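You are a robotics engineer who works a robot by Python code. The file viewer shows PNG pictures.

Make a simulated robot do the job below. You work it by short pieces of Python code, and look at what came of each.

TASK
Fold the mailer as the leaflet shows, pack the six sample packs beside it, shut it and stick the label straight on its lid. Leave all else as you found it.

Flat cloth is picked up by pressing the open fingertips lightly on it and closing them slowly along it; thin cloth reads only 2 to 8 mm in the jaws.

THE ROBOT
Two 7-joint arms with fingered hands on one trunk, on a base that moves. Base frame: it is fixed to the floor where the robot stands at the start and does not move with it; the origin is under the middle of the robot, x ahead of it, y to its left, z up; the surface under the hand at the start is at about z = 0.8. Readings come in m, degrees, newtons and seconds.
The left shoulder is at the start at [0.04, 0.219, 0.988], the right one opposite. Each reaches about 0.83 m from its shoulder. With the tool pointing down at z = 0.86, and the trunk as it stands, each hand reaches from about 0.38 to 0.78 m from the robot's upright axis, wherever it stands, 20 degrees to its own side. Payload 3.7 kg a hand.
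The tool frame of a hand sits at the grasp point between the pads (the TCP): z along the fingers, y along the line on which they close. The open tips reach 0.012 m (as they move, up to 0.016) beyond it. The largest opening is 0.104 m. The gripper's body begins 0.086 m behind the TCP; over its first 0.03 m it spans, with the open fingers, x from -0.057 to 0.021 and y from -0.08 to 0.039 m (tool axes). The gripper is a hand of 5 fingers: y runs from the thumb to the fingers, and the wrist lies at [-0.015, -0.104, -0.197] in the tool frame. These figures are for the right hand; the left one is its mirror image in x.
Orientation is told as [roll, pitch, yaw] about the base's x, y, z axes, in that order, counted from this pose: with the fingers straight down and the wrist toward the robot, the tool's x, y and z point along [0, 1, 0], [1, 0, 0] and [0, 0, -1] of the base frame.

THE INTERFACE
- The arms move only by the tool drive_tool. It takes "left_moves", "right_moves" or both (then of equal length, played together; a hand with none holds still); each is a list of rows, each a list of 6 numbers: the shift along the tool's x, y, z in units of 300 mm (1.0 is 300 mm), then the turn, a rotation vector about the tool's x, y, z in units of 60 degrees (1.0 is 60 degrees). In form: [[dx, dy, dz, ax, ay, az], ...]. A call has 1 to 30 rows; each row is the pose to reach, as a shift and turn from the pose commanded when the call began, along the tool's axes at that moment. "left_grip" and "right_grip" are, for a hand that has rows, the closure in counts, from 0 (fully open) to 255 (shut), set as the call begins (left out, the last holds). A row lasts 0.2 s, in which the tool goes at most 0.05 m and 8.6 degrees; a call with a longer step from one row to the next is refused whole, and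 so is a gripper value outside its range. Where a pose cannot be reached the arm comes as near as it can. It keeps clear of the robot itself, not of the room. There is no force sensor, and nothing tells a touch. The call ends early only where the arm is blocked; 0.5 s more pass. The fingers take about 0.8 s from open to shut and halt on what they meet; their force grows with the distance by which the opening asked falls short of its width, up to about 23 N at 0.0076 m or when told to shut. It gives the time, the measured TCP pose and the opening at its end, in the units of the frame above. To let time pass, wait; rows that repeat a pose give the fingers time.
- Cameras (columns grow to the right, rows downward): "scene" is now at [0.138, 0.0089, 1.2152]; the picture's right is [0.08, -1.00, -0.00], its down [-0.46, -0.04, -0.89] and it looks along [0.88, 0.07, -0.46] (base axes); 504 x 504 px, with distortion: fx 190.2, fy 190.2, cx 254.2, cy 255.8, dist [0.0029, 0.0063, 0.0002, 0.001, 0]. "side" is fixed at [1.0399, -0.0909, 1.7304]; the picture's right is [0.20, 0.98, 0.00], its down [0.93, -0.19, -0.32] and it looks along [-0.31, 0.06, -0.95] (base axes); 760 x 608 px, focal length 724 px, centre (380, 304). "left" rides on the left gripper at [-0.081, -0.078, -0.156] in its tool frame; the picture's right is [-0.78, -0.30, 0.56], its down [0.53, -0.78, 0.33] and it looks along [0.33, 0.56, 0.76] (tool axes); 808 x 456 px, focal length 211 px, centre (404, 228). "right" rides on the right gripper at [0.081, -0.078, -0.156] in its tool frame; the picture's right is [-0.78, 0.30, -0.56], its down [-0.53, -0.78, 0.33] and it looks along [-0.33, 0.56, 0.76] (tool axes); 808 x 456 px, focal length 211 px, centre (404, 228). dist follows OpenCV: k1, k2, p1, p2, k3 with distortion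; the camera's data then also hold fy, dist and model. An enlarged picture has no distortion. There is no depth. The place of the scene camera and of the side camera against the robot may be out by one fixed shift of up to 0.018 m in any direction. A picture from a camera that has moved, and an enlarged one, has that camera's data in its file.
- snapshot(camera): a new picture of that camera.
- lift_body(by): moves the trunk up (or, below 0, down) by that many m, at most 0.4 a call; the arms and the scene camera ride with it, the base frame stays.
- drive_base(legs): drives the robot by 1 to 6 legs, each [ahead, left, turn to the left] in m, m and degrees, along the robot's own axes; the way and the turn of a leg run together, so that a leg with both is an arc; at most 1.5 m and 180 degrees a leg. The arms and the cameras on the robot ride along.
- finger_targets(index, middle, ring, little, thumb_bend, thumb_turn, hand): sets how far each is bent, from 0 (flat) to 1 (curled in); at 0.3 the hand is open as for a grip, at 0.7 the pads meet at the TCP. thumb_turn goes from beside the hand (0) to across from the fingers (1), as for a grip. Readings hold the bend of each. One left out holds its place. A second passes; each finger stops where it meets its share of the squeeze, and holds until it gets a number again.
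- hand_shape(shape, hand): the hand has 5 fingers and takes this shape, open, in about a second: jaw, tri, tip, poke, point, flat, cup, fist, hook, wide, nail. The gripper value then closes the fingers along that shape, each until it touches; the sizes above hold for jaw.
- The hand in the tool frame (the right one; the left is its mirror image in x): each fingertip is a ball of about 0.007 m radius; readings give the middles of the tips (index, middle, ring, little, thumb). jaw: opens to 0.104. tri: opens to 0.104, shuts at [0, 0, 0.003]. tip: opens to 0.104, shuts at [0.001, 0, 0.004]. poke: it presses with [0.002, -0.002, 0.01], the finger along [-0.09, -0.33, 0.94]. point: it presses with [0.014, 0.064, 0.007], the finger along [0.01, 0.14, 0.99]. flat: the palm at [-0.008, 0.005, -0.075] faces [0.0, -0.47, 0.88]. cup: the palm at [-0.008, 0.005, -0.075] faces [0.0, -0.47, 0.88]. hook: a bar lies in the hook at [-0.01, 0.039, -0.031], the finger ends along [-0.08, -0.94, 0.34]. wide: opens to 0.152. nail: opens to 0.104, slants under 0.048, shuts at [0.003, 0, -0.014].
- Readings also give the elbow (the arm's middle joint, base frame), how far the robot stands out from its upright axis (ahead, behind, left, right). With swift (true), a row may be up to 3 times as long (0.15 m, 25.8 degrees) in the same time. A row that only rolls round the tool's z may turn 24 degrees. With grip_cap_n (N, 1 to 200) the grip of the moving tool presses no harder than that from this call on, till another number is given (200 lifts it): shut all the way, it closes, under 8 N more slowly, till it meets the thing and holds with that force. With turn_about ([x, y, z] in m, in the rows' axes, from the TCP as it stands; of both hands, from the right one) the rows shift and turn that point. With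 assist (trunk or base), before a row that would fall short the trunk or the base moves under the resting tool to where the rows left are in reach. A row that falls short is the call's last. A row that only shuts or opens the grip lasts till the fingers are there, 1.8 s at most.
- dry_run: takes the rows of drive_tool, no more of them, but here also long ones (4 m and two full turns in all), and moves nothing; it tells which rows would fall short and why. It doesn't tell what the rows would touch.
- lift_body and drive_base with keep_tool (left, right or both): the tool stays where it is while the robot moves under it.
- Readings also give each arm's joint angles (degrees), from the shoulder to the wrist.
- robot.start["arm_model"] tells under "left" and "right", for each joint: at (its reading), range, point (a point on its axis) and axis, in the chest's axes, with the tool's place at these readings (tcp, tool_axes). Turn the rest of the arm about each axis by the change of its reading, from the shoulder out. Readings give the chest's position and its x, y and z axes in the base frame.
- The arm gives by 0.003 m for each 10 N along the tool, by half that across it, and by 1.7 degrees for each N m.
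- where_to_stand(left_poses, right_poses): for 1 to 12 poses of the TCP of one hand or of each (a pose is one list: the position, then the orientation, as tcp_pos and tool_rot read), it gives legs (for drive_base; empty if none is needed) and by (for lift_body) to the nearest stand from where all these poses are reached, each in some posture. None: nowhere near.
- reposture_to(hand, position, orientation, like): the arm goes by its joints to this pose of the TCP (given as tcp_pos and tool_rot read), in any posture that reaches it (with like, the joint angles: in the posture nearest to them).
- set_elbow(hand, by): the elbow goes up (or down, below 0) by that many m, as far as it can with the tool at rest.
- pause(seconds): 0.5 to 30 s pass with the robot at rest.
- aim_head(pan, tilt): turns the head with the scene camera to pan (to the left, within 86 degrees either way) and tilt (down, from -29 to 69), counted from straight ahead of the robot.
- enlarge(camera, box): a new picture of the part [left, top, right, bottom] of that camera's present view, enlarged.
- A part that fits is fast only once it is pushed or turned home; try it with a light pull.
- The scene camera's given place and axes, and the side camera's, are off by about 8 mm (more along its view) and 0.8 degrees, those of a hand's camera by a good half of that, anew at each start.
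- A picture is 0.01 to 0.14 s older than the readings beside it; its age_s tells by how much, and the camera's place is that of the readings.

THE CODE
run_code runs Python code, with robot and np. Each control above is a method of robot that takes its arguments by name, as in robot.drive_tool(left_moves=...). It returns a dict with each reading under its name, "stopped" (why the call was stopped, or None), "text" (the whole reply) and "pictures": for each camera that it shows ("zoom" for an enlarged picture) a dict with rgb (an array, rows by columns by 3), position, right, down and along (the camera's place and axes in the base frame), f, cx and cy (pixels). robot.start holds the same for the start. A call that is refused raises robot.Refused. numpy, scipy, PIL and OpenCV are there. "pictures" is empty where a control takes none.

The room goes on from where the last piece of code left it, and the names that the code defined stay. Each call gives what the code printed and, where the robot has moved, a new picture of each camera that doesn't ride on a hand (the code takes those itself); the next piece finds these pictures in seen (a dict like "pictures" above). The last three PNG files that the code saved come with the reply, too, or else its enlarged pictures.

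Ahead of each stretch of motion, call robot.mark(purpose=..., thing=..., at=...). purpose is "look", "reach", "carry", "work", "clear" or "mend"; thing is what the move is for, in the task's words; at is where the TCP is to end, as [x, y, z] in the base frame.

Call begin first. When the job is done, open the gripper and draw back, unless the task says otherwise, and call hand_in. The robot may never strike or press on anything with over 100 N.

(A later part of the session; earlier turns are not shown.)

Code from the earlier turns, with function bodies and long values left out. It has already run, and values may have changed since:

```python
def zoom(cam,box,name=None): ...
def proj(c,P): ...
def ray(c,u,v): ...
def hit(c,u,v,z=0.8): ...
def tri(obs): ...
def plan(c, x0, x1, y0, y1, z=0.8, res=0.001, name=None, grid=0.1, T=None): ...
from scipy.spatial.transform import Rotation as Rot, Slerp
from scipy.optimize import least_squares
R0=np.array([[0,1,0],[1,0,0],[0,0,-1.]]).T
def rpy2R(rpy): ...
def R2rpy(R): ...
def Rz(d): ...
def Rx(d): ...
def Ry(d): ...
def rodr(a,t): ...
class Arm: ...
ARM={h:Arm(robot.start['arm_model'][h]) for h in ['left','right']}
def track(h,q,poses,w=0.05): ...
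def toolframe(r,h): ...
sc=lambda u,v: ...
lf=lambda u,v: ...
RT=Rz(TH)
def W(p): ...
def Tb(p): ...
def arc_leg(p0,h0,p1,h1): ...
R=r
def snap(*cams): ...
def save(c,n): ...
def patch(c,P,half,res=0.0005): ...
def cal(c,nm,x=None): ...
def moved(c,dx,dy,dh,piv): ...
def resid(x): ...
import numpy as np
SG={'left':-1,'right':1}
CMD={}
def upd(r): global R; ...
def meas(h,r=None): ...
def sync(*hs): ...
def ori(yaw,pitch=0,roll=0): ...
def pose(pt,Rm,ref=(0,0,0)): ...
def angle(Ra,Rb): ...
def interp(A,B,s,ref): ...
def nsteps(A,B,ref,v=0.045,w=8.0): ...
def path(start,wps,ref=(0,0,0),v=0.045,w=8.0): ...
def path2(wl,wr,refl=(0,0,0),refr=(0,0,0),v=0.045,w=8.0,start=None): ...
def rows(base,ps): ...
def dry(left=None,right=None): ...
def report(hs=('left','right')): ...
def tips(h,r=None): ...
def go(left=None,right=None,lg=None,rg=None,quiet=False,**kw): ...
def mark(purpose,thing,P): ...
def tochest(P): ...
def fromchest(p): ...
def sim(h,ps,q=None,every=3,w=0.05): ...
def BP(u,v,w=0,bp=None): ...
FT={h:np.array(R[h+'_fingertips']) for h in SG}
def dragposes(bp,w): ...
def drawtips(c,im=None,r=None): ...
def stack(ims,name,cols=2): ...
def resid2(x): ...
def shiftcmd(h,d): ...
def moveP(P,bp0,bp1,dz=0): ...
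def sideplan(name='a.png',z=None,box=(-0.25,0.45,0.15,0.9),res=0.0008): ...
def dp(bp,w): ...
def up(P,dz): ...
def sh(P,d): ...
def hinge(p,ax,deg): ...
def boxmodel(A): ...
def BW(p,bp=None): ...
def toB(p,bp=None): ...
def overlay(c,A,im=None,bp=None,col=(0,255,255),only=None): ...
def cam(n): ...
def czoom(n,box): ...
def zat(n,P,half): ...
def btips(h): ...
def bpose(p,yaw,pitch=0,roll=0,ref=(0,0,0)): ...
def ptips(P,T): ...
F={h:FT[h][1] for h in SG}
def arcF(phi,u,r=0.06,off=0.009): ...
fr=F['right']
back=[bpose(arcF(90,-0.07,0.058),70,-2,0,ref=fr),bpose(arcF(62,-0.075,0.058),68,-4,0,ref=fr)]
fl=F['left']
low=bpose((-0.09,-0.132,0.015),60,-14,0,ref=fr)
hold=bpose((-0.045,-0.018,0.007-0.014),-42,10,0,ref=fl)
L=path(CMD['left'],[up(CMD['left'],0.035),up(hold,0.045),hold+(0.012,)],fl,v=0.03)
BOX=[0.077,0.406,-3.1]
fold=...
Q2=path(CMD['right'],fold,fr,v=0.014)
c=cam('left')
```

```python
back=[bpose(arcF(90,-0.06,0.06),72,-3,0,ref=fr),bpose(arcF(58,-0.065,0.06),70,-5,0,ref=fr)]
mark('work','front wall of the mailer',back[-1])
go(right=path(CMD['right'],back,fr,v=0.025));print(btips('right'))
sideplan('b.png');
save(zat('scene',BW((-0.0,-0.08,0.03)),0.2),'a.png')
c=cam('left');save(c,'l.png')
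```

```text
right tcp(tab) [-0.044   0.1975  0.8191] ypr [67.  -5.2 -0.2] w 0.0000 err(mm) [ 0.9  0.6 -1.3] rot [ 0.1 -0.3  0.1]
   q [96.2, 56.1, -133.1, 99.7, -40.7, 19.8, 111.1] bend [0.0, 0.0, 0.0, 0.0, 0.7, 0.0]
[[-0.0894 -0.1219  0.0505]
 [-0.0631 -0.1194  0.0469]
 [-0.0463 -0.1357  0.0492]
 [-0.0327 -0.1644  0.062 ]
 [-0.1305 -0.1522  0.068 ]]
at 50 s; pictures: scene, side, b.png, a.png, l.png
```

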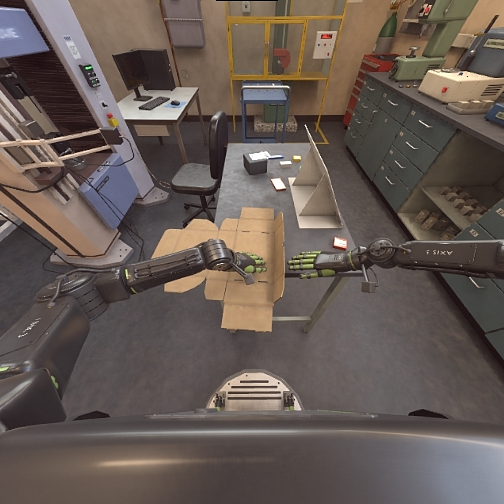

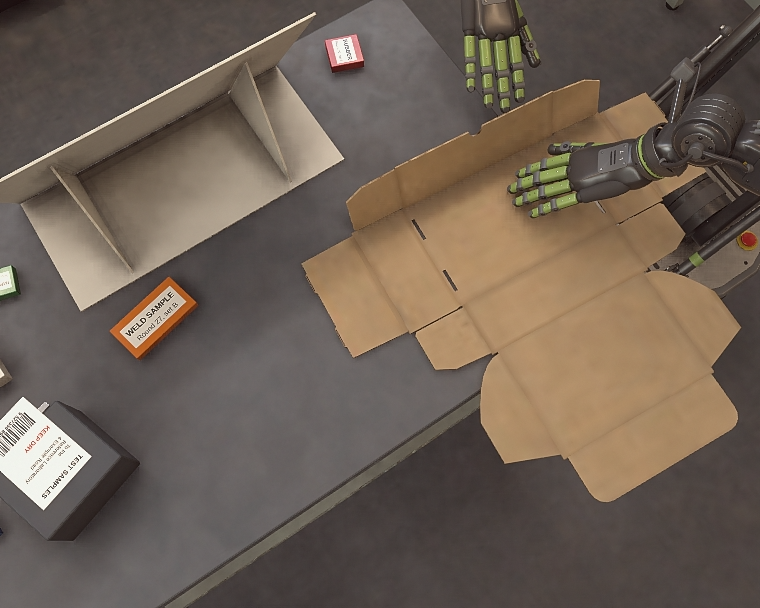

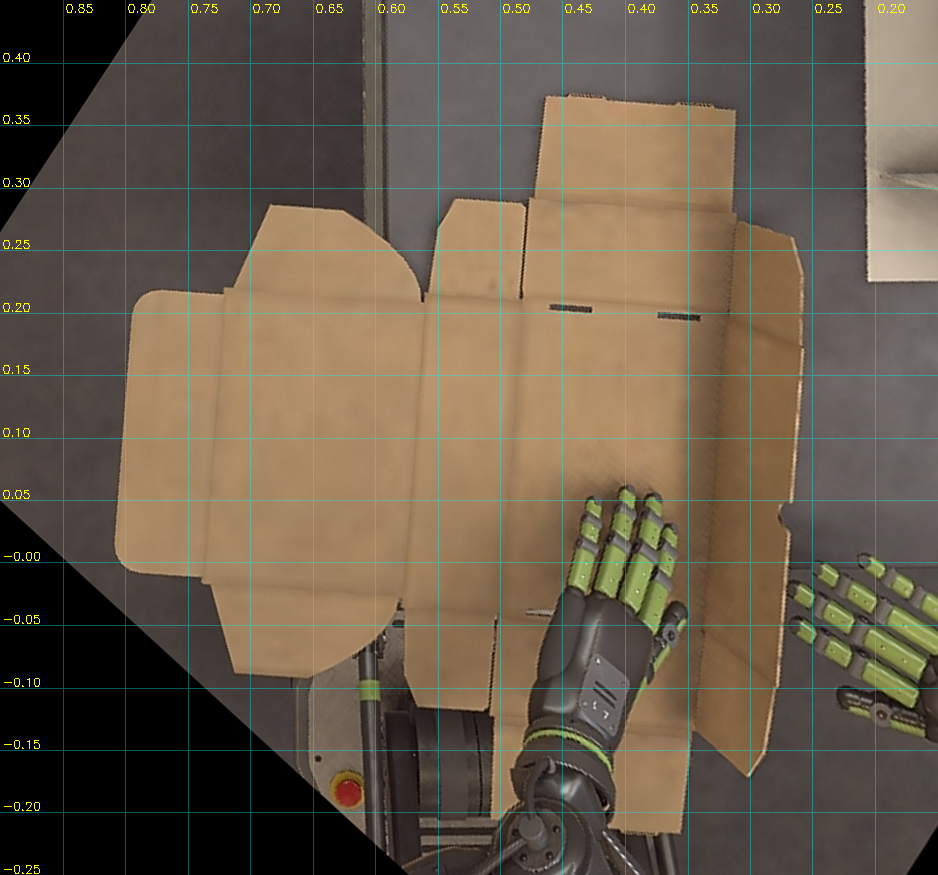

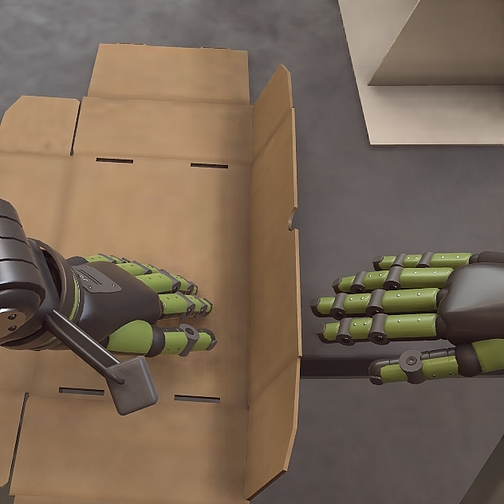

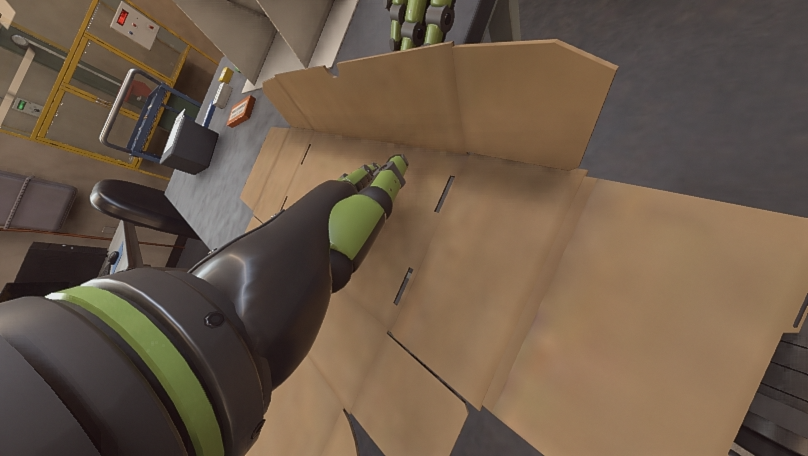

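```python
def fitbox(obs,A0,free,bp0=None,fitpose=False):
    bp0=list(BOX if bp0 is None else bp0)
    def unpack(x):
        A=dict(A0);A.update(dict(zip(free,x[:len(free)])));return A,(list(x[len(free):]) if fitpose else bp0)
    def f(x):
        A,bp=unpack(x);M=boxmodel(A);o=[]
        for c,u,v,n,i in obs:
            P=BW(M[n][i] if n else i,bp);o+=list((proj(c,P)[0]-[u,v])*((P-c['position'])@c['along'])/c['f']*1000)
        return np.array(o)
    s=least_squares(f,[A0.get(k,0) for k in free]+(bp0 if fitpose else []),loss='soft_l1',x_scale=[10]*len(free)+([.01,.01,3] if fitpose else []))
    A,bp=unpack(s.x);print({k:round(float(v),1) for k,v in A.items()},np.round(bp,4),'res mm',s.fun.round(1).tolist());return A,bp
BOX=[0.079,0.4095,-4.5]
zs=zat('scene',BW((-0.0,-0.08,0.03),[0.077,0.406,-3.1]),0.2);cl=cam('left');sd=cam('side')
A,_=fitbox([(zs,300,357,'F',3),(zs,297,108,'F',2),(cl,453,43,'F',3),(cl,615,66,'eFn',3),(sd,599,81,'eFn',3),(sd,346,201,'eFp',3),(sd,395,168,'F',2)],{'F':75},['F','eFn','eFp'])
save(overlay(zs,A),'a.png');save(overlay(cl,A),'l.png');save(overlay(zat('side',BW((0,0,0)),0.25),A),'b.png')
```

```text
{'F': 69.0, 'eFn': 2.8, 'eFp': -1.5} [ 0.079   0.4095 -4.5   ] res mm [-1.8, 3.0, -4.4, 2.4, 4.0, -2.2, 3.3, -0.3, 0.6, 0.4, 0.3, -0.2, 0.3, -0.8]
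at 50 s; pictures: a.png, l.png, b.png
```

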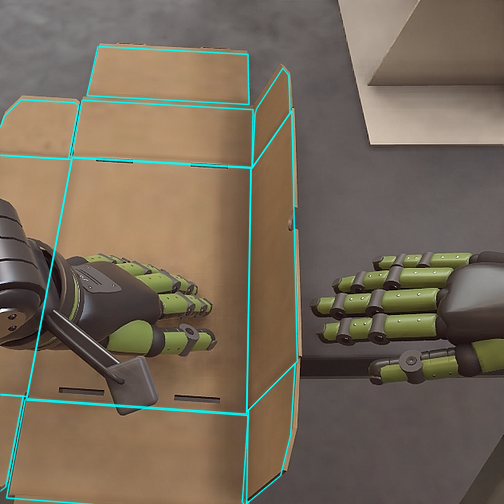

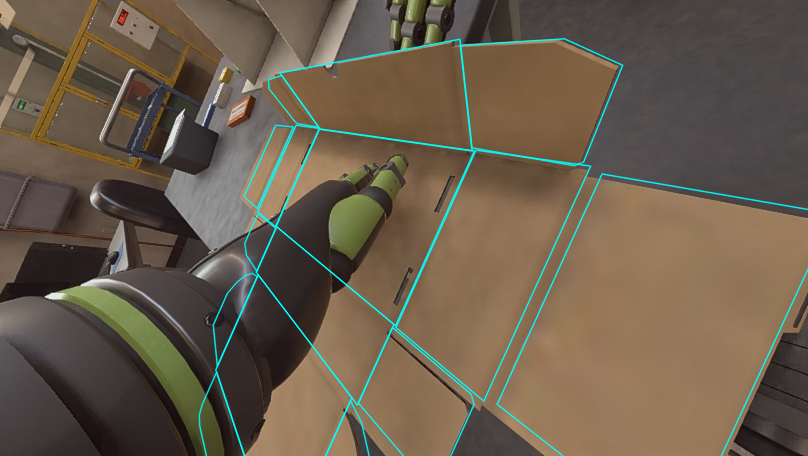

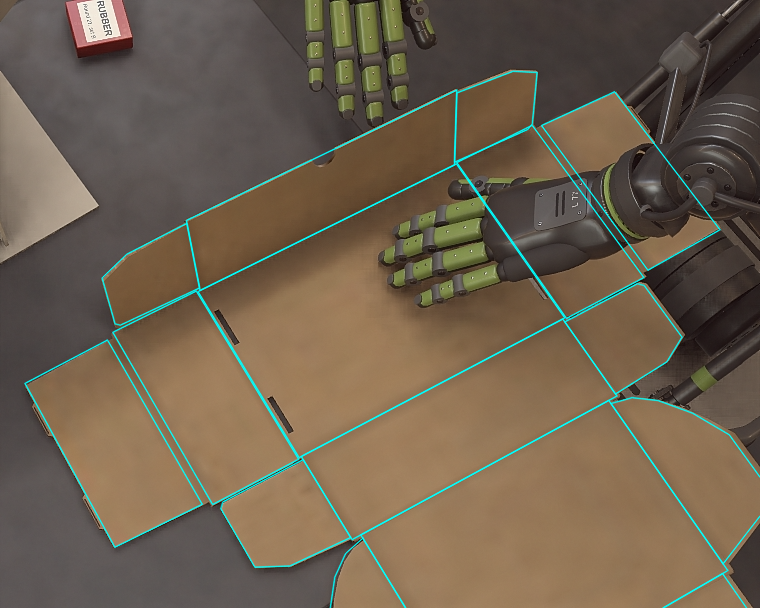

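```python
def refpt(h,ref): return toB(Tb(CMD[h][0]+CMD[h][1]@ref))
pl=refpt('left',fl);print(pl)
holdL=bpose(pl,-62,10,0,ref=fl)
fold=[bpose(arcF(90,-0.058,0.06,0.01),72,-4,0,ref=fr),bpose(arcF(115,-0.058,0.06,0.01),72,-4,0,ref=fr),bpose(arcF(134,-0.058,0.06,0.01),72,-4,0,ref=fr)]
L,Q=path2([holdL,None,None],fold,fl,fr,v=0.014)
mark('work','front wall of the mailer',fold[-1]);go(L,Q);print(btips('right'),btips('left'))
sd1=zat('side',BW((0,0,0)),0.25);save(overlay(sd1,{'F':134}),'a.png')
back=[bpose(arcF(105,-0.06,0.06,0.01),72,-4,0,ref=fr),bpose(arcF(72,-0.07,0.06,0.012),70,-5,0,ref=fr)]
go(right=path(CMD['right'],back,fr,v=0.025))
sd2=zat('side',BW((0,0,0)),0.25);save(overlay(sd2,{'F':87}),'b.png')
```

```text
[-0.027  -0.0259 -0.007 ]
left tcp(tab) [-0.0016  0.4771  0.8022] ypr [-65.6   7.    0.4] w 0.0001 err(mm) [ 0.9 -3.4  7. ] rot [-2.6 -1.6  0.8]
   q [60.4, 32.3, -78.5, 88.2, 71.8, -54.9, -13.4] bend [0.0, 0.0, 0.0, 0.0, 0.7, 0.0]
right tcp(tab) [-0.0317  0.2724  0.8264] ypr [67.1 -4.5 -0.2] w 0.0000 err(mm) [ 0.5 -1.9  0.1] rot [ 0.4 -0.4 -0.4]
   q [99.7, 42.7, -137.0, 101.4, -48.2, 10.9, 129.5] bend [0.0, 0.03, 0.0, 0.0, 0.7, 0.0]
[[-0.0818 -0.0517  0.0567]
 [-0.0563 -0.0532  0.0494]
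 [-0.0383 -0.0643  0.0554]
 [-0.0239 -0.0925  0.0684]
 [-0.122  -0.0828  0.0746]] [[-0.0477 -0.031   0.0122]
 [-0.0238 -0.0282  0.0057]
 [-0.0087 -0.0107  0.0116]
 [ 0.0013  0.0171  0.0274]
 [-0.0927 -0.0125  0.0384]]
right tcp(tab) [-0.0513  0.2133  0.8266] ypr [65.3 -4.9 -0.1] w 0.0000 err(mm) [ 1.   0.1 -1.1] rot [-0.1 -0.  -0.2]
   q [97.9, 55.7, -134.0, 104.1, -51.8, 16.2, 124.7] bend [0.0, 0.0, 0.0, 0.0, 0.7, 0.0]
at 53 s; pictures: scene, side, a.png, b.png
```

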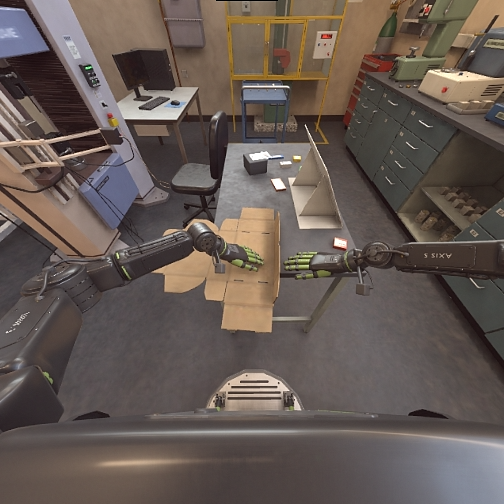

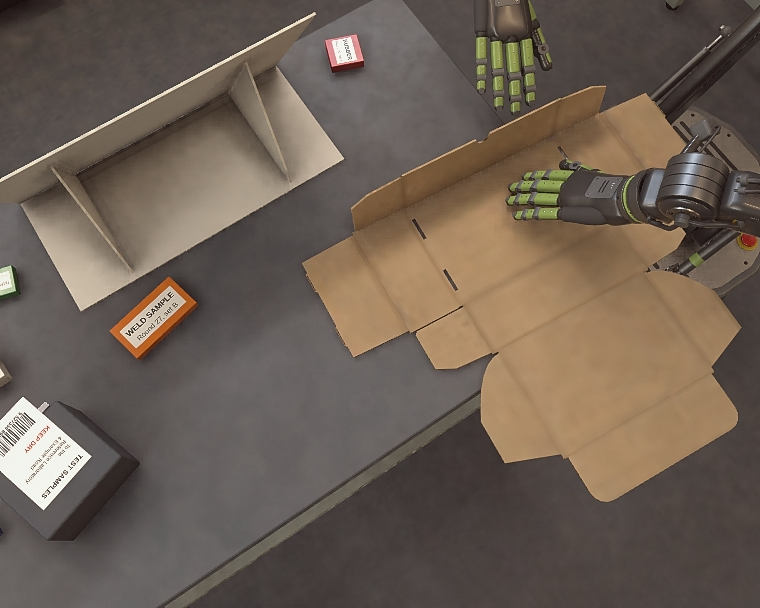

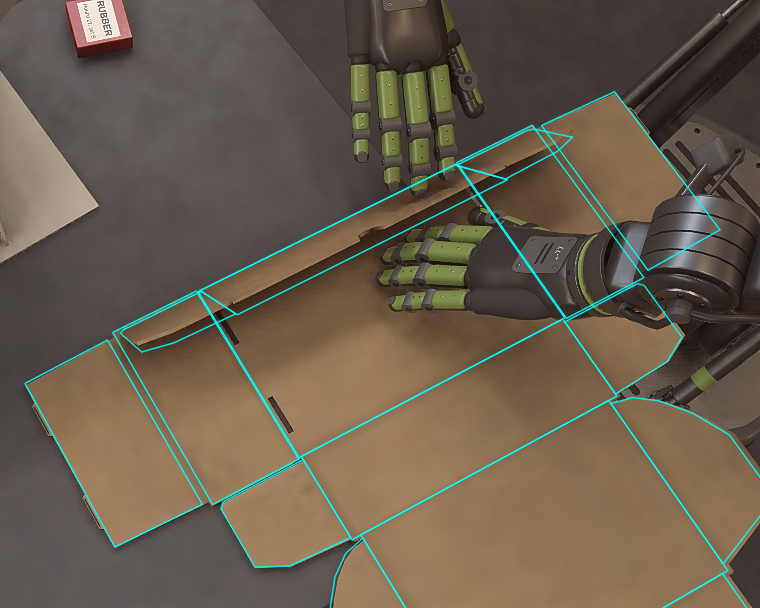

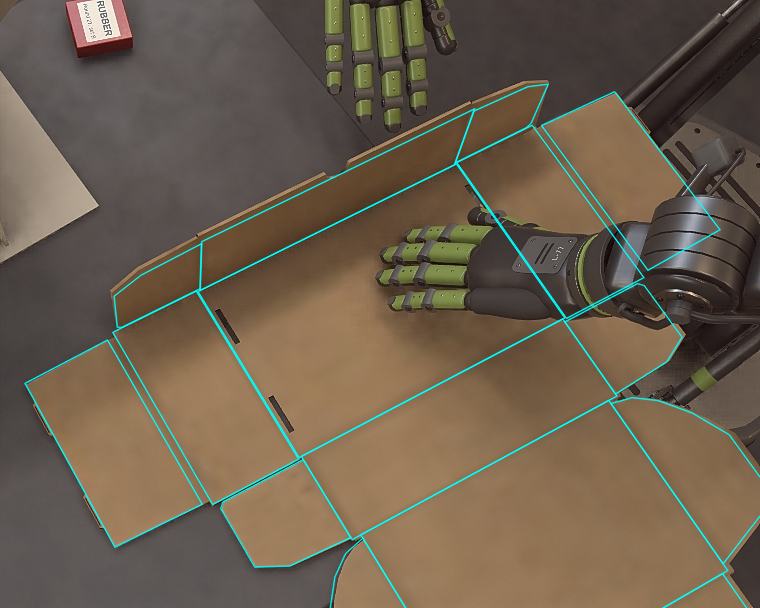

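```python
lib4='''
def orif(yaw,slope,roll=0): return RT@Rz(BOX[2]+yaw)@Ry(slope)@Rx(roll)@Ry(-28)@R0
def fpose(p,yaw,slope,roll,ref): return pose(BP(*p),orif(yaw,slope,roll),ref)
MCP=np.array([[0.010,0.028,-0.060],[-0.009,0.031,-0.059],[-0.027,0.028,-0.061],[-0.043,0.022,-0.064]])
FLEN=[0.077,0.085,0.080,0.060]
def spheres(h,T):
    m=np.array([SG[h],1,1.]);T=np.array(T)*m;S=[]
    def seg(n,a,b,r0,r1,k):
        for s in np.linspace(0,1,k): S.append((n,(np.array(a)*(1-s)+np.array(b)*s)*m,r0*(1-s)+r1*s))
    for i,n in enumerate(['idx','mid','ring','lit']):
        d=T[i]-MCP[i];L=np.linalg.norm(d);b=np.sqrt(max(FLEN[i]**2-L*L,0))/2
        nn=np.array([0,d[2],-d[1]]);nn/=np.linalg.norm(nn);pip=MCP[i]+d/2+nn*b*0.85
        seg(n+'T',T[i],T[i],0.007,0.007,1);seg(n,T[i]+(pip-T[i])*0.25,pip,0.0075,0.009,4);seg(n+'P',pip,MCP[i],0.009,0.011,4)
    for x in (0.002,-0.018,-0.038): seg('palm',[x,0.014,-0.074],[x*0.6-0.006,-0.05,-0.125],0.018,0.024,5)
    seg('wrist',[-0.015,-0.06,-0.14],[-0.015,-0.104,-0.197],0.033,0.05,3)
    tb=np.array([0.02,-0.03,-0.10]) if T[4][0]>0.02 else np.array([0.003,-0.04,-0.10])
    seg('thT',T[4],T[4],0.008,0.008,1);seg('th',T[4]+(tb-T[4])*0.12,(T[4]+tb)/2,0.009,0.011,4);seg('thB',(T[4]+tb)/2,tb,0.012,0.018,4)
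    seg('cam',[0.086,-0.086,-0.168],[0.086,-0.086,-0.168],0.022,0.022,1);seg('camarm',[0.08,-0.09,-0.175],[0.0,-0.10,-0.19],0.008,0.008,4)
    return [s[0] for s in S],np.array([s[1] for s in S]),np.array([s[2] for s in S])
def polydist(P,pts):
    o=P[0];n=np.cross(P[1]-P[0],P[-1]-P[0]);n/=np.linalg.norm(n)
    d=(pts-o)@n;q=pts-np.outer(d,n);ins=np.ones(len(pts),bool);sgn=None;best=np.full(len(pts),9.)
    c=P.mean(0)
    for a,b in zip(P,np.roll(P,-1,0)):
        e=b-a;t=np.clip((pts-a)@e/(e@e),0,1);best=np.minimum(best,np.linalg.norm(pts-a-np.outer(t,e),axis=1))
        en=np.cross(n,e);en*=np.sign((c-a)@en);ins&=((q-a)@en>=0)
    return np.where(ins,np.abs(d),best)
def hsph(h,P,T):
    nm,c,r=spheres(h,T);return nm,np.array([toB(Tb(x)) for x in P[0]+c@P[1].T]),r
def clear(h,P,T,A,thr=0.008,other=None):
    nm,c,r=hsph(h,P,T);out=[]
    for n,poly in boxmodel(A).items():
        d=polydist(poly,c)-r-0.002;seen_={}
        for k in np.where(d<thr)[0]: seen_[nm[k]]=min(seen_.get(nm[k],9),d[k])
        if seen_: out.append(n+':'+','.join('%s %.0f'%(k,1000*v) for k,v in sorted(seen_.items(),key=lambda x:x[1])[:4]))
    t=np.array([BP(*x) for x in c]);dx=np.maximum(np.maximum(-0.003-t[:,0],0),0);dy=np.maximum(np.maximum(t[:,1]-0.588,-0.008-t[:,1]),0);dz=np.maximum(t[:,2]-0.8,0)
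    d=np.sqrt(dx**2+dy**2+dz**2)-r
    if d.min()<thr: out.append('TABLE:%s %.0f'%(nm[d.argmin()],1000*d.min()))
    if other:
        n2,c2,r2=hsph(*other);D=np.linalg.norm(c[:,None]-c2[None],axis=2)-r[:,None]-r2[None];i,j=np.unravel_index(D.argmin(),D.shape)
        if D.min()<0.04: out.append('HANDS:%s-%s %.0f'%(nm[i],n2[j],1000*D.min()))
    return ' | '.join(out)
def onpanel(A,name,r,s,off):
    # point on an ear or wing: r from its hinge, s along the hinge from its lower end, off to its outer side
    P=boxmodel(A)[name];ax=P[-1]-P[0];ax/=np.linalg.norm(ax);e=P[3]-P[0];e-=ax*(e@ax);e/=np.linalg.norm(e)
    n=np.cross(e,ax);P0=boxmodel({})[name];a0=P0[-1]-P0[0];e0=P0[3]-P0[0];n*=-np.sign(np.cross(e0,a0)[2])
    return P[0]+ax*s+e*r+n*off
'''
open('lib4.py','w').write(lib4);exec(lib4)
A={'F':83}
holdL=bpose(pl,-88,10,0,ref=fl)
rg=FT['right'][2]
ear=[]
for psi,yaw,roll,ref,r_ in [(-14,60,15,fr,0.056),(0,58,20,fr,0.056),(35,48,30,fr,0.056),(65,36,40,fr,0.058),(95,22,48,fr,0.06),(118,12,52,fr,0.063),(135,6,55,fr,0.066)]:
    AA=dict(A,eFn=psi,F=83+7*min(1,max(psi,0)/40));p=onpanel(AA,'eFn',r_,0.045,0.0105+(0.002 if psi>110 else 0))
    P=fpose(p,yaw,26,roll,ref);ear.append(P);AA['eFn']=max(psi,0)
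    print(psi,p.round(3),clear('right',P,FT['right'],AA,other=('left',up(holdL,0.012),FT['left'])),'||',clear('left',up(holdL,0.012),FT['left'],AA))
Q=path(CMD['right'],ear,fr,v=0.016);sim('right',Q);dry(left=None,right=Q);
```

```text
-14 [-0.177 -0.111  0.045]  || base:midT -4,idxT -1,ringT 2,mid 3 | TABLE:midT 1
0 [-0.181 -0.098  0.046] eFn:idxT -2,midT 2,idx 4 || base:midT -4,idxT -1,ringT 2,mid 3 | TABLE:midT 1
35 [-0.177 -0.059  0.048] eFn:midT 2,idxT 7 || base:midT -4,idxT -1,ringT 2,mid 3 | TABLE:midT 1
65 [-0.159 -0.034  0.048] eFn:midT 1 || base:midT -4,idxT -1,ringT 2,mid 3 | TABLE:midT 1
95 [-0.13  -0.021  0.048] eFn:midT 2 || base:midT -4,idxT -1,ringT 2,mid 3 | TABLE:midT 1
118 [-0.106 -0.021  0.048] eFn:midT 3,ringT 7 | HANDS:midT-thT 31 || base:midT -4,idxT -1,ringT 2,mid 3 | TABLE:midT 1
135 [-0.087 -0.026  0.048] eFn:midT 4,ringT 4 | HANDS:idxT-thT 24 || base:midT -4,idxT -1,ringT 2,mid 3 | TABLE:midT 1
0 [ 100.   56. -138.  108.  -55.   14.  131.] elbow [-0.26 -0.06  1.2 ] wrist [-0.11  0.1   1.01] 
3 [ 104.   59. -145.  118.  -87.    9.  170.] elbow [-0.28 -0.08  1.21] wrist [-0.16  0.11  1.01] 
4 [ 104.   62. -145.  120.  -86.   10.  170.] elbow [-0.29 -0.08  1.2 ] wrist [-0.17  0.1   1.01] FAIL 0.006 1.9
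5 [ 103.   64. -145.  122.  -85.   10.  170.] elbow [-0.3  -0.09  1.2 ] wrist [-0.18  0.1   1.01] FAIL 0.011 3.2
6 [ 102.   67. -145.  124.  -84.   11.  170.] elbow [-0.31 -0.1   1.19] wrist [-0.2   0.1   1.01] FAIL 0.015 4.5
7 [ 101.   65. -145.  124.  -77.    8.  170.] elbow [-0.3  -0.09  1.19] wrist [-0.2  0.1  1. ] FAIL 0.019 5.9
8 [  99.   61. -145.  123.  -70.    3.  170.] elbow [-0.29 -0.08  1.19] wrist [-0.2   0.12  0.99] FAIL 0.023 7.7
9 [  97.   57. -145.  123.  -63.   -2.  170.] elbow [-0.27 -0.07  1.19] wrist [-0.2   0.13  0.98] FAIL 0.027 9.3
12 [  79.   52. -124.  136.    7.  -38.  116.] elbow [-0.25 -0.05  1.13] wrist [-0.25  0.22  1.01] 
15 [  60.   45. -104.  134.    6.  -54.  126.] elbow [-0.25 -0.02  1.06] wrist [-0.25  0.27  1.  ] 
18 [ 47.  35. -89. 129.   2. -69. 133.] elbow [-0.25  0.03  1.  ] wrist [-0.25  0.32  1.  ] 
20 [ 41.  32. -82. 125.  -1. -72. 134.] elbow [-0.26  0.04  0.97] wrist [-0.24  0.33  1.  ] 
DRY: right hand would fall short: row 13, 14, 15, 16, 17, 18, 19, 20, 21 (row 13: the arm would meet the robot's body; short by 0.016 m and 5.0 degrees; another posture of the arm reaches the last pose; with assist the robot looks for a place from which the rows are in reach)
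right fingertips at the last pose, as now bent (base frame): [[0.615, 0.268, 0.872], [0.604, 0.262, 0.849], [0.585, 0.272, 0.838], [0.56, 0.293, 0.834], [0.617, 0.304, 0.913]]
at 53 s; pictures: scene, side
```

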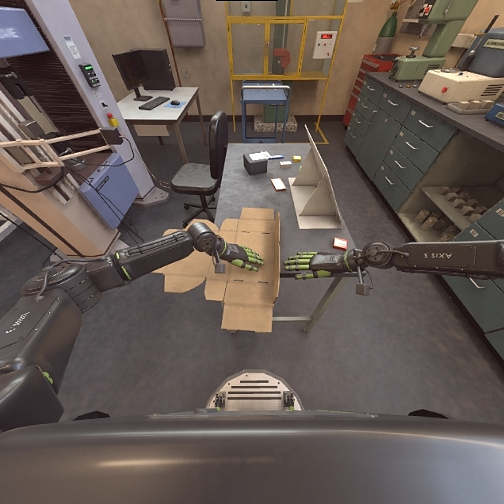

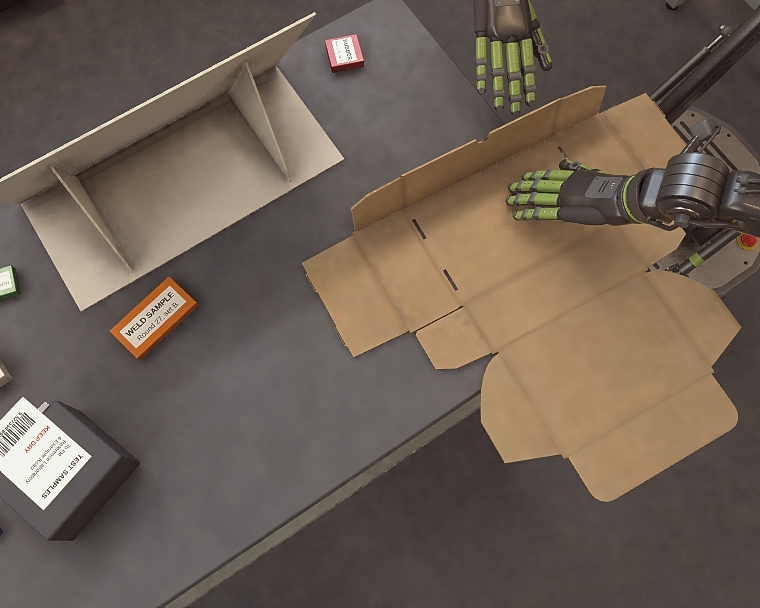

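```python
def earpath(h,name,A,keys,slope,s=0.05,verbose=True,other=None):
    out=[];wall=name[1]
    for psi,yaw,roll,r_,off in keys:
        AA=dict(A);AA[name]=psi;AA[wall]=A[wall]+(90-A[wall])*min(1,max(psi,0)/40)
        p=onpanel(AA,name,r_,s,off);P=fpose(p,yaw,slope,roll,F[h]);out.append(P);AA[name]=max(psi,0)
        if verbose: print(psi,p.round(3),clear(h,P,FT[h],AA,other=other))
    return out
keys=[(-16,58,0,0.056,0.011),(0,56,0,0.056,0.0125),(35,46,5,0.056,0.0105),(65,32,10,0.058,0.0105),(95,18,15,0.06,0.0105),(118,8,18,0.063,0.013),(136,0,20,0.066,0.017)]
ear=earpath('right','eFn',A,keys,52,0.052,other=('left',up(holdL,0.012),FT['left']))
pre=[fpose((-0.12,-0.13,0.055),66,48,0,fr)]
Q=path(CMD['right'],pre+ear,fr,v=0.018);sim('right',Q)
L=path(CMD['left'],[holdL],fl);L=L+[L[-1]]*(len(Q)-len(L));dry(L,Q);
```

```text
-16 [-0.176 -0.115  0.051] 
0 [-0.181 -0.101  0.053] eFn:idxT 1,midT 4,mid 7,idx 7
35 [-0.177 -0.059  0.055] eFn:midT 2,mid 7
65 [-0.159 -0.034  0.055] eFn:midT 1,mid 7,ringT 7
95 [-0.13  -0.021  0.055] eFn:midT 2,ringT 2,mid 7,ring 7
118 [-0.107 -0.02   0.055] eFn:ringT 0,midT 4,ring 4 | HANDS:idxT-thT 31
136 [-0.089 -0.024  0.055] eFn:ringT 1,ring 4,litT 5,midT 8 | HANDS:idxT-thT 19
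0 [ 108.   52. -144.  108.  -62.   16.  142.] elbow [-0.25 -0.05  1.23] wrist [-0.1   0.11  1.04] 
2 [ 116.   49. -145.  115.  -82.   28.  170.] elbow [-0.25 -0.04  1.26] wrist [-0.11  0.14  1.08] FAIL 0.002 0.6
3 [ 118.   46. -145.  115.  -78.   35.  170.] elbow [-0.24 -0.03  1.28] wrist [-0.1   0.16  1.1 ] FAIL 0.009 2.6
4 [ 119.   46. -145.  116.  -76.   36.  170.] elbow [-0.24 -0.03  1.28] wrist [-0.1   0.16  1.1 ] FAIL 0.016 4.9
5 [ 119.   46. -145.  116.  -74.   37.  170.] elbow [-0.24 -0.03  1.28] wrist [-0.11  0.16  1.1 ] FAIL 0.024 7.2
6 [ 119.   46. -145.  117.  -72.   38.  170.] elbow [-0.24 -0.03  1.28] wrist [-0.11  0.16  1.1 ] FAIL 0.032 9.6
7 [ 119.   46. -145.  118.  -70.   38.  170.] elbow [-0.24 -0.03  1.28] wrist [-0.11  0.16  1.1 ] FAIL 0.040 12.0
8 [ 119.   43. -145.  117.  -65.   37.  170.] elbow [-0.23 -0.02  1.29] wrist [-0.1   0.17  1.1 ] FAIL 0.046 14.1
9 [ 118.   38. -145.  114.  -58.   35.  170.] elbow [-0.22  0.    1.29] wrist [-0.09  0.19  1.1 ] FAIL 0.051 16.4
10 [ 117.   34. -145.  111.  -51.   33.  170.] elbow [-0.2   0.03  1.29] wrist [-0.08  0.21  1.1 ] FAIL 0.056 18.6
11 [ 117.   29. -145.  109.  -44.   31.  170.] elbow [-0.19  0.05  1.29] wrist [-0.07  0.23  1.09] FAIL 0.059 20.7
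12 [ 115.   27. -145.  107.  -38.   29.  170.] elbow [-0.18  0.06  1.29] wrist [-0.07  0.23  1.08] FAIL 0.061 23.0
13 [ 113.   25. -145.  105.  -32.   26.  170.] elbow [-0.17  0.07  1.28] wrist [-0.07  0.24  1.07] FAIL 0.062 25.3
14 [ 112.   23. -145.  105.  -25.   22.  170.] elbow [-0.17  0.08  1.28] wrist [-0.07  0.25  1.06] FAIL 0.061 27.5
15 [ 110.   22. -145.  106.  -18.   15.  170.] elbow [-0.16  0.09  1.27] wrist [-0.08  0.26  1.05] FAIL 0.057 29.1
18 [ 117.   10. -135.  119.   77.  -38.  117.] elbow [-0.16  0.15  1.31] wrist [-0.16  0.36  1.1 ] 
21 [ 107.   14. -124.  112.   76.  -52.  125.] elbow [-0.15  0.13  1.26] wrist [-0.14  0.38  1.1 ] 
DRY: right hand would fall short: row 8, 9, 10, 11, 12, 13, 14, 15, 16, 17, 18, 19, 20, 21, 22 (row 8: joint 6, 7 at its end (1 is at the shoulder); short by 0.015 m and 2.0 degrees; another posture of the arm reaches the last pose; with assist the robot looks for a place from which the rows are in reach)
left fingertips at the last pose, as now bent (base frame): [[0.621, 0.229, 0.801], [0.621, 0.206, 0.794], [0.635, 0.187, 0.8], [0.661, 0.173, 0.817], [0.646, 0.269, 0.83]]
right fingertips at the last pose, as now bent (base frame): [[0.626, 0.271, 0.87], [0.605, 0.265, 0.857], [0.582, 0.27, 0.86], [0.556, 0.282, 0.876], [0.645, 0.299, 0.913]]
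at 53 s; pictures: scene, side
```

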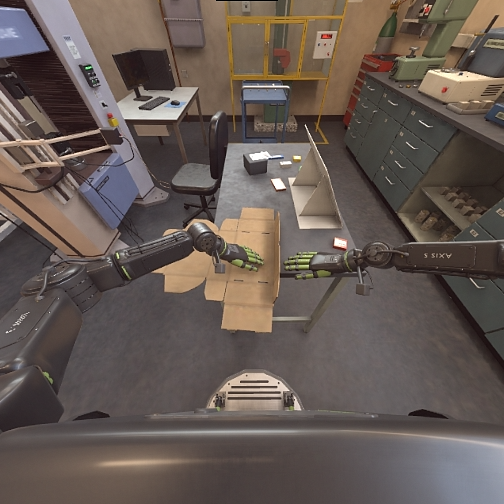

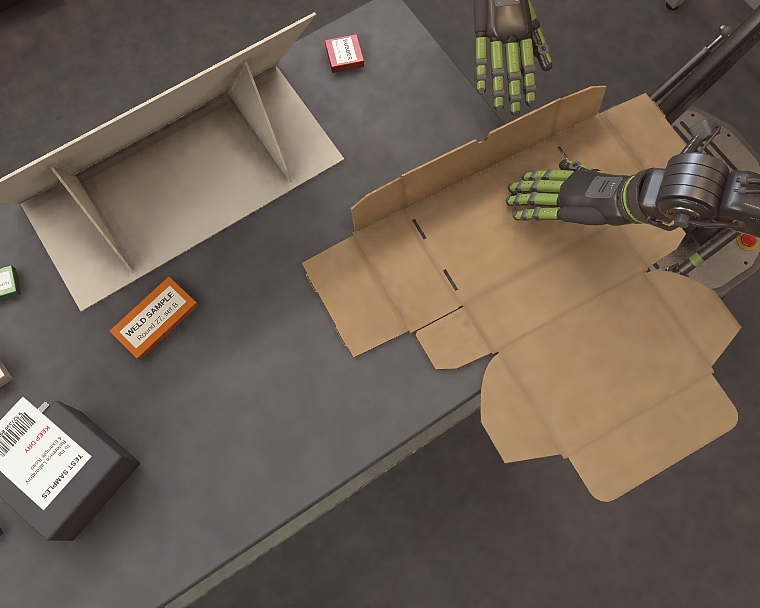

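```python
def jpath(h,P,qlike,A,other=None,w=0.03):
    q0=np.array(R[h+'_joint angles']);q1,ep,er=ARM[h].ik(*tochest(P),qlike,w=w,it=100);print('q1',q1.round(0),round(ep,4),round(er,2),'elbow',Tb(fromchest(ARM[h].fk(q1,True)[2][3])).round(2))
    C=Rot.from_matrix(np.array(R['chest axes']).T).as_matrix()
    for s in np.linspace(0,1,9):
        p,Rm=ARM[h].fk(q0+(q1-q0)*s);PP=(fromchest(p),C@Rm);T=R[h+'_fingertips']
        print(ptips(PP,T)[1].round(3),clear(h,PP,T,A,0.02,other))
    return q1
Ppre=fpose((-0.185,-0.145,0.07),58,52,0,fr)
q1=jpath('right',Ppre,[70,65,-75,115,65,-50,10],A,('left',CMD['left'],FT['left']))
q=sim('right',path(Ppre,ear,fr,v=0.018),q1)
```

```text
q1 [ 70.  65. -82. 135.  73. -76.  17.] 0.0 0.0 elbow [-0.3  -0.09  1.13]
[-0.07  -0.112  0.053] F:midT 14,idxT 15
[-0.043 -0.075  0.116] 
[-0.014 -0.069  0.163] 
[ 0.01  -0.082  0.185] 
[ 0.019 -0.102  0.181] 
[ 0.008 -0.121  0.156] 
[-0.03  -0.133  0.121] 
[-0.096 -0.14   0.088] 
[-0.184 -0.145  0.069] 
0 [ 70.  62. -83. 134.  72. -76.  18.] elbow [-0.29 -0.08  1.13] wrist [-0.18  0.19  1.11] 
3 [ 69.  54. -84. 133.  67. -78.  27.] elbow [-0.26 -0.06  1.11] wrist [-0.18  0.23  1.1 ] 
6 [ 69.  44. -84. 131.  65. -82.  49.] elbow [-0.22 -0.01  1.1 ] wrist [-0.19  0.28  1.11] 
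9 [ 69.  35. -85. 128.  62. -85.  72.] elbow [-0.2   0.03  1.08] wrist [-0.18  0.32  1.1 ] 
12 [ 69.  28. -84. 121.  60. -86.  90.] elbow [-0.18  0.06  1.08] wrist [-0.17  0.35  1.1 ] 
15 [ 70.  24. -84. 114.  58. -87. 105.] elbow [-0.17  0.08  1.08] wrist [-0.14  0.37  1.1 ] 
16 [ 70.  23. -84. 112.  58. -87. 109.] elbow [-0.17  0.09  1.08] wrist [-0.14  0.38  1.1 ]
at 53 s; pictures: none, as the robot has not moved
```

```python
Pc=fpose((-0.15,-0.175,0.085),64,26,0,fr)
Q=path(CMD['right'],[Pc],fr);L=path(CMD['left'],[holdL],fl);print(len(Q),len(L));dry(L+[L[-1]]*max(0,len(Q)-len(L)),Q+[Q[-1]]*max(0,len(L)-len(Q)))
mark('clear','front wall of the mailer',Pc);go(L,Q)
Ppre=fpose((-0.185,-0.135,0.075),50,50,0,fr)
q1=jpath('right',Ppre,[70,60,-85,130,65,-70,25],A,('left',CMD['left'],FT['left']))
```

```text
3 4
DRY: every row is in reach
left fingertips at the last pose, as now bent (base frame): [[0.621, 0.229, 0.801], [0.621, 0.206, 0.794], [0.635, 0.187, 0.8], [0.661, 0.173, 0.817], [0.646, 0.269, 0.83]]
right fingertips at the last pose, as now bent (base frame): [[0.438, 0.302, 0.892], [0.443, 0.278, 0.887], [0.432, 0.257, 0.891], [0.407, 0.239, 0.905], [0.401, 0.337, 0.913]]
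left tcp(tab) [0.0448 0.4901 0.8028] ypr [-91.8   7.3   0.6] w 0.0001 err(mm) [ 0.5 -3.9  7.6] rot [-2.7 -0.5  0.6]
   q [64.8, 23.1, -75.8, 63.5, 93.0, -65.8, -60.1] bend [0.0, 0.0, 0.0, 0.0, 0.7, 0.0]
right tcp(tab) [-0.1462  0.1621  0.8642] ypr [59.3 -2.   0.1] w 0.0000 err(mm) [ 0.6  0.6 -0.6] rot [ 0.1  0.1 -0.2]
   q [106.9, 81.7, -134.5, 125.7, -88.0, 29.1, 154.8] bend [0.0, 0.0, 0.0, 0.0, 0.7, 0.0]
q1 [ 72.  63. -84. 138.  69. -76.  30.] 0.0 0.0 elbow [-0.3  -0.08  1.13]
[-0.15  -0.176  0.085] 
[-0.137 -0.118  0.165] 
[-0.108 -0.095  0.234] 
[-0.071 -0.097  0.275] 
[-0.037 -0.112  0.279] 
[-0.021 -0.128  0.246] 
[-0.035 -0.137  0.187] 
[-0.09  -0.138  0.122] 
[-0.184 -0.136  0.074]
at 55 s; pictures: scene, side
```

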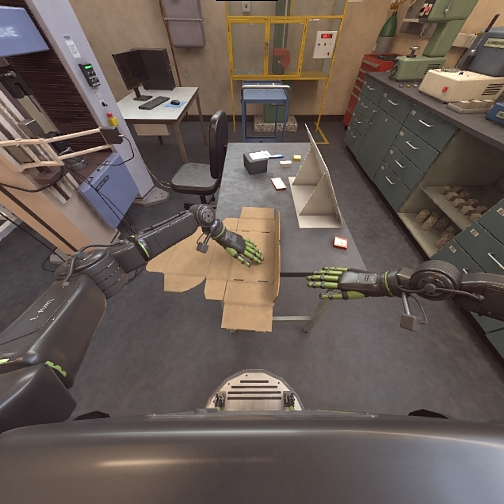

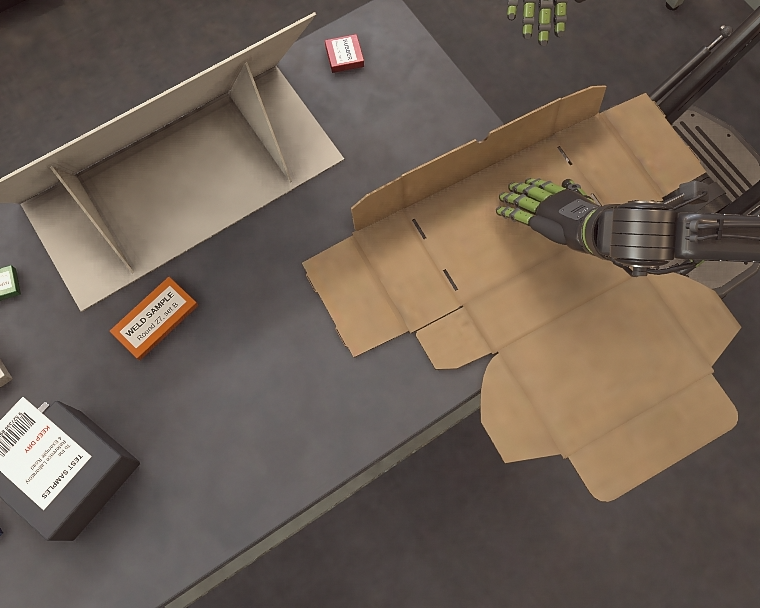

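```python
def repost(h,P,q):
    r=upd(robot.reposture_to(hand=h,position=[float(x) for x in P[0]],orientation=[float(x) for x in R2rpy(P[1])],like=[float(x) for x in q]))
    print(r['stopped'],r['time_s']);CMD[h]=P;report()
Ppre=fpose((-0.178,-0.135,0.068),52,44,0,fr)
q1=jpath('right',Ppre,[66,60,-80,130,65,-65,25],A,('left',CMD['left'],FT['left']))
mark('reach','ear of the front wall',Ppre);repost('right',Ppre,q1)
keys=[(0,50,0,0.056,0.0135),(35,44,5,0.056,0.0105),(65,32,10,0.058,0.0105),(95,18,15,0.06,0.0105),(118,8,18,0.063,0.013),(136,0,20,0.066,0.017)]
ear=earpath('right','eFn',A,keys,48,0.052,other=('left',up(holdL,0.012),FT['left']))
Q=path(CMD['right'],ear,fr,v=0.018);dry(right=Q)
save(overlay(zat('side',BW((0,0,0)),0.25),A),'b.png')
```

```text
q1 [ 65.  68. -82. 138.  64. -68.  25.] 0.0 0.0 elbow [-0.33 -0.1   1.12]
[-0.15  -0.176  0.085] 
[-0.142 -0.121  0.157] 
[-0.119 -0.098  0.22 ] 
[-0.085 -0.099  0.258] 
[-0.053 -0.113  0.263] 
[-0.036 -0.129  0.233] 
[-0.045 -0.139  0.179] 
[-0.092 -0.14   0.117] 
[-0.177 -0.135  0.067] 
None 58.7
left tcp(tab) [0.0454 0.4897 0.8002] ypr [-92.2   7.3   0.3] w 0.0001 err(mm) [ 1.1 -4.3  5. ] rot [-2.7 -0.2  0.3]
   q [64.6, 22.6, -76.3, 62.6, 93.3, -65.5, -61.0] bend [0.0, 0.0, 0.0, 0.0, 0.7, 0.0]
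right tcp(tab) [-0.1895  0.2181  0.8827] ypr [47.7 15.8  0. ] w 0.0000 err(mm) [-0.2  1.2  1.2] rot [ 0.1 -0.1  0.2]
   q [61.9, 68.2, -79.8, 138.7, 62.6, -67.7, 24.2] bend [0.0, 0.0, 0.0, 0.0, 0.7, 0.0]
0 [-0.181 -0.102  0.053] eFn:idxT -0,midT 5,idx 6,mid 8
35 [-0.177 -0.059  0.055] eFn:midT 2,mid 7,idxT 8
65 [-0.159 -0.034  0.055] eFn:midT 1,mid 8,ringT 8
95 [-0.13  -0.021  0.055] eFn:midT 2,ringT 3,mid 7,ring 8
118 [-0.107 -0.02   0.055] eFn:ringT 1,midT 4,ring 5 | HANDS:idxT-thT 32
136 [-0.089 -0.024  0.055] eFn:ringT 1,ring 5,litT 5,midT 8 | HANDS:idxT-thT 19
DRY: every row is in reach
right fingertips at the last pose, as now bent (base frame): [[0.625, 0.272, 0.871], [0.605, 0.265, 0.857], [0.581, 0.27, 0.86], [0.555, 0.283, 0.875], [0.644, 0.303, 0.913]]
at 59 s; pictures: scene, side, b.png
```

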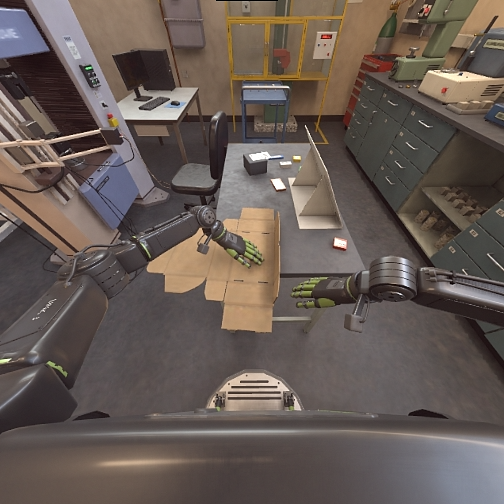

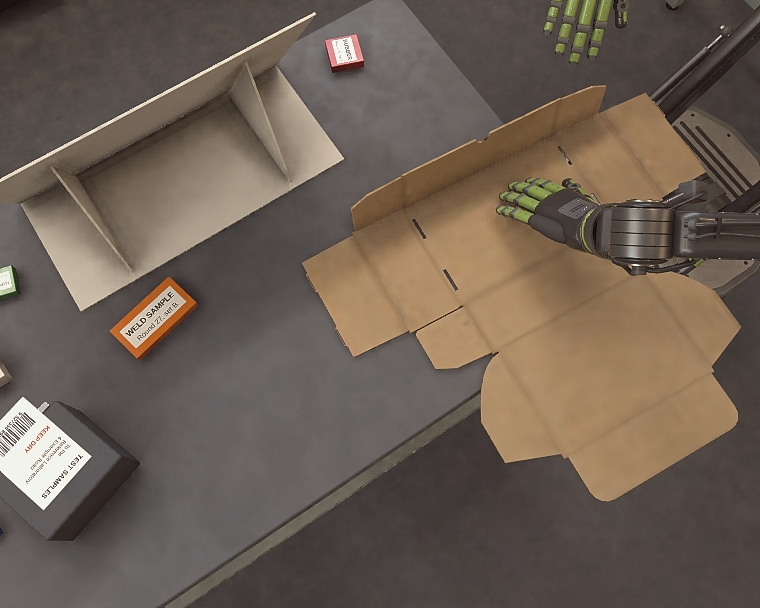

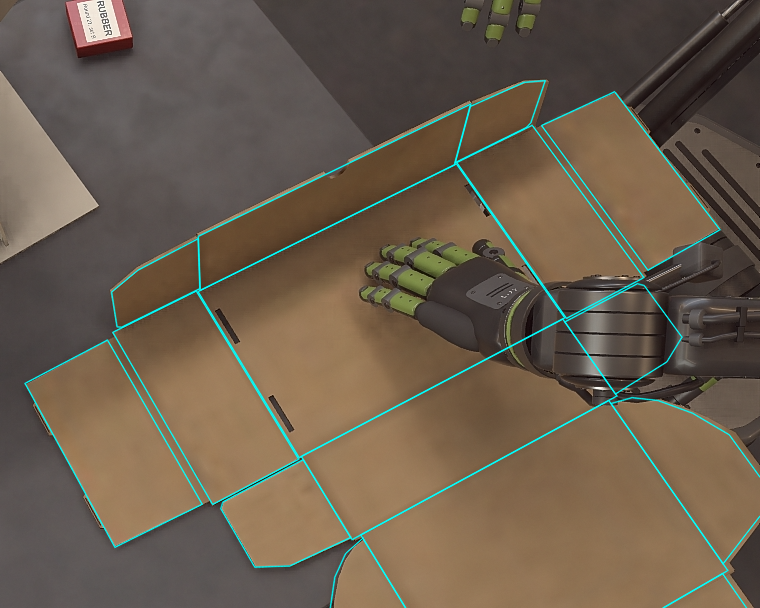

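```python
mark('work','ear of the front wall',ear[-1]);go(right=Q);print(btips('right'))
sd1=zat('side',BW((-0.08,-0.03,0.03)),0.14);save(overlay(sd1,dict(A,eFn=136)),'a.png')
back=earpath('right','eFn',A,[(110,10,16,0.063,0.014),(70,26,10,0.058,0.02)],48,0.055,verbose=False)
mark('clear','ear of the front wall',back[-1]);go(right=path(CMD['right'],back,fr,v=0.03))
sd2=zat('side',BW((-0.08,-0.03,0.03)),0.14);save(overlay(sd2,dict(A,eFn=90)),'b.png')
sc2=zat('scene',BW((-0.08,-0.03,0.03)),0.14);save(overlay(sc2,dict(A,eFn=90)),'c.png')
```

```text
right tcp(tab) [-0.1083  0.4357  0.8805] ypr [-14.1  21.4  14.1] w 0.0000 err(mm) [ 1.4  2.4 -0.5] rot [-0.   0.3  0.4]
   q [57.8, 20.6, -73.3, 115.1, 45.6, -96.7, 104.0] bend [0.01, 0.0, 0.0, 0.0, 0.7, 0.0]
[[-0.0926  0.0005  0.0658]
 [-0.0881 -0.0216  0.0532]
 [-0.1018 -0.0397  0.0549]
 [-0.1195 -0.0643  0.0718]
 [-0.1124  0.027   0.1088]]
right tcp(tab) [-0.1923  0.3694  0.8813] ypr [16.5 20.3  7.2] w 0.0000 err(mm) [-0.5 -1.   0.5] rot [ 0.1  0.  -0. ]
   q [59.8, 33.1, -78.5, 132.2, 52.1, -92.6, 79.1] bend [0.0, 0.02, 0.01, 0.0, 0.7, 0.0]
at 65 s; pictures: scene, side, a.png, b.png, c.png
```

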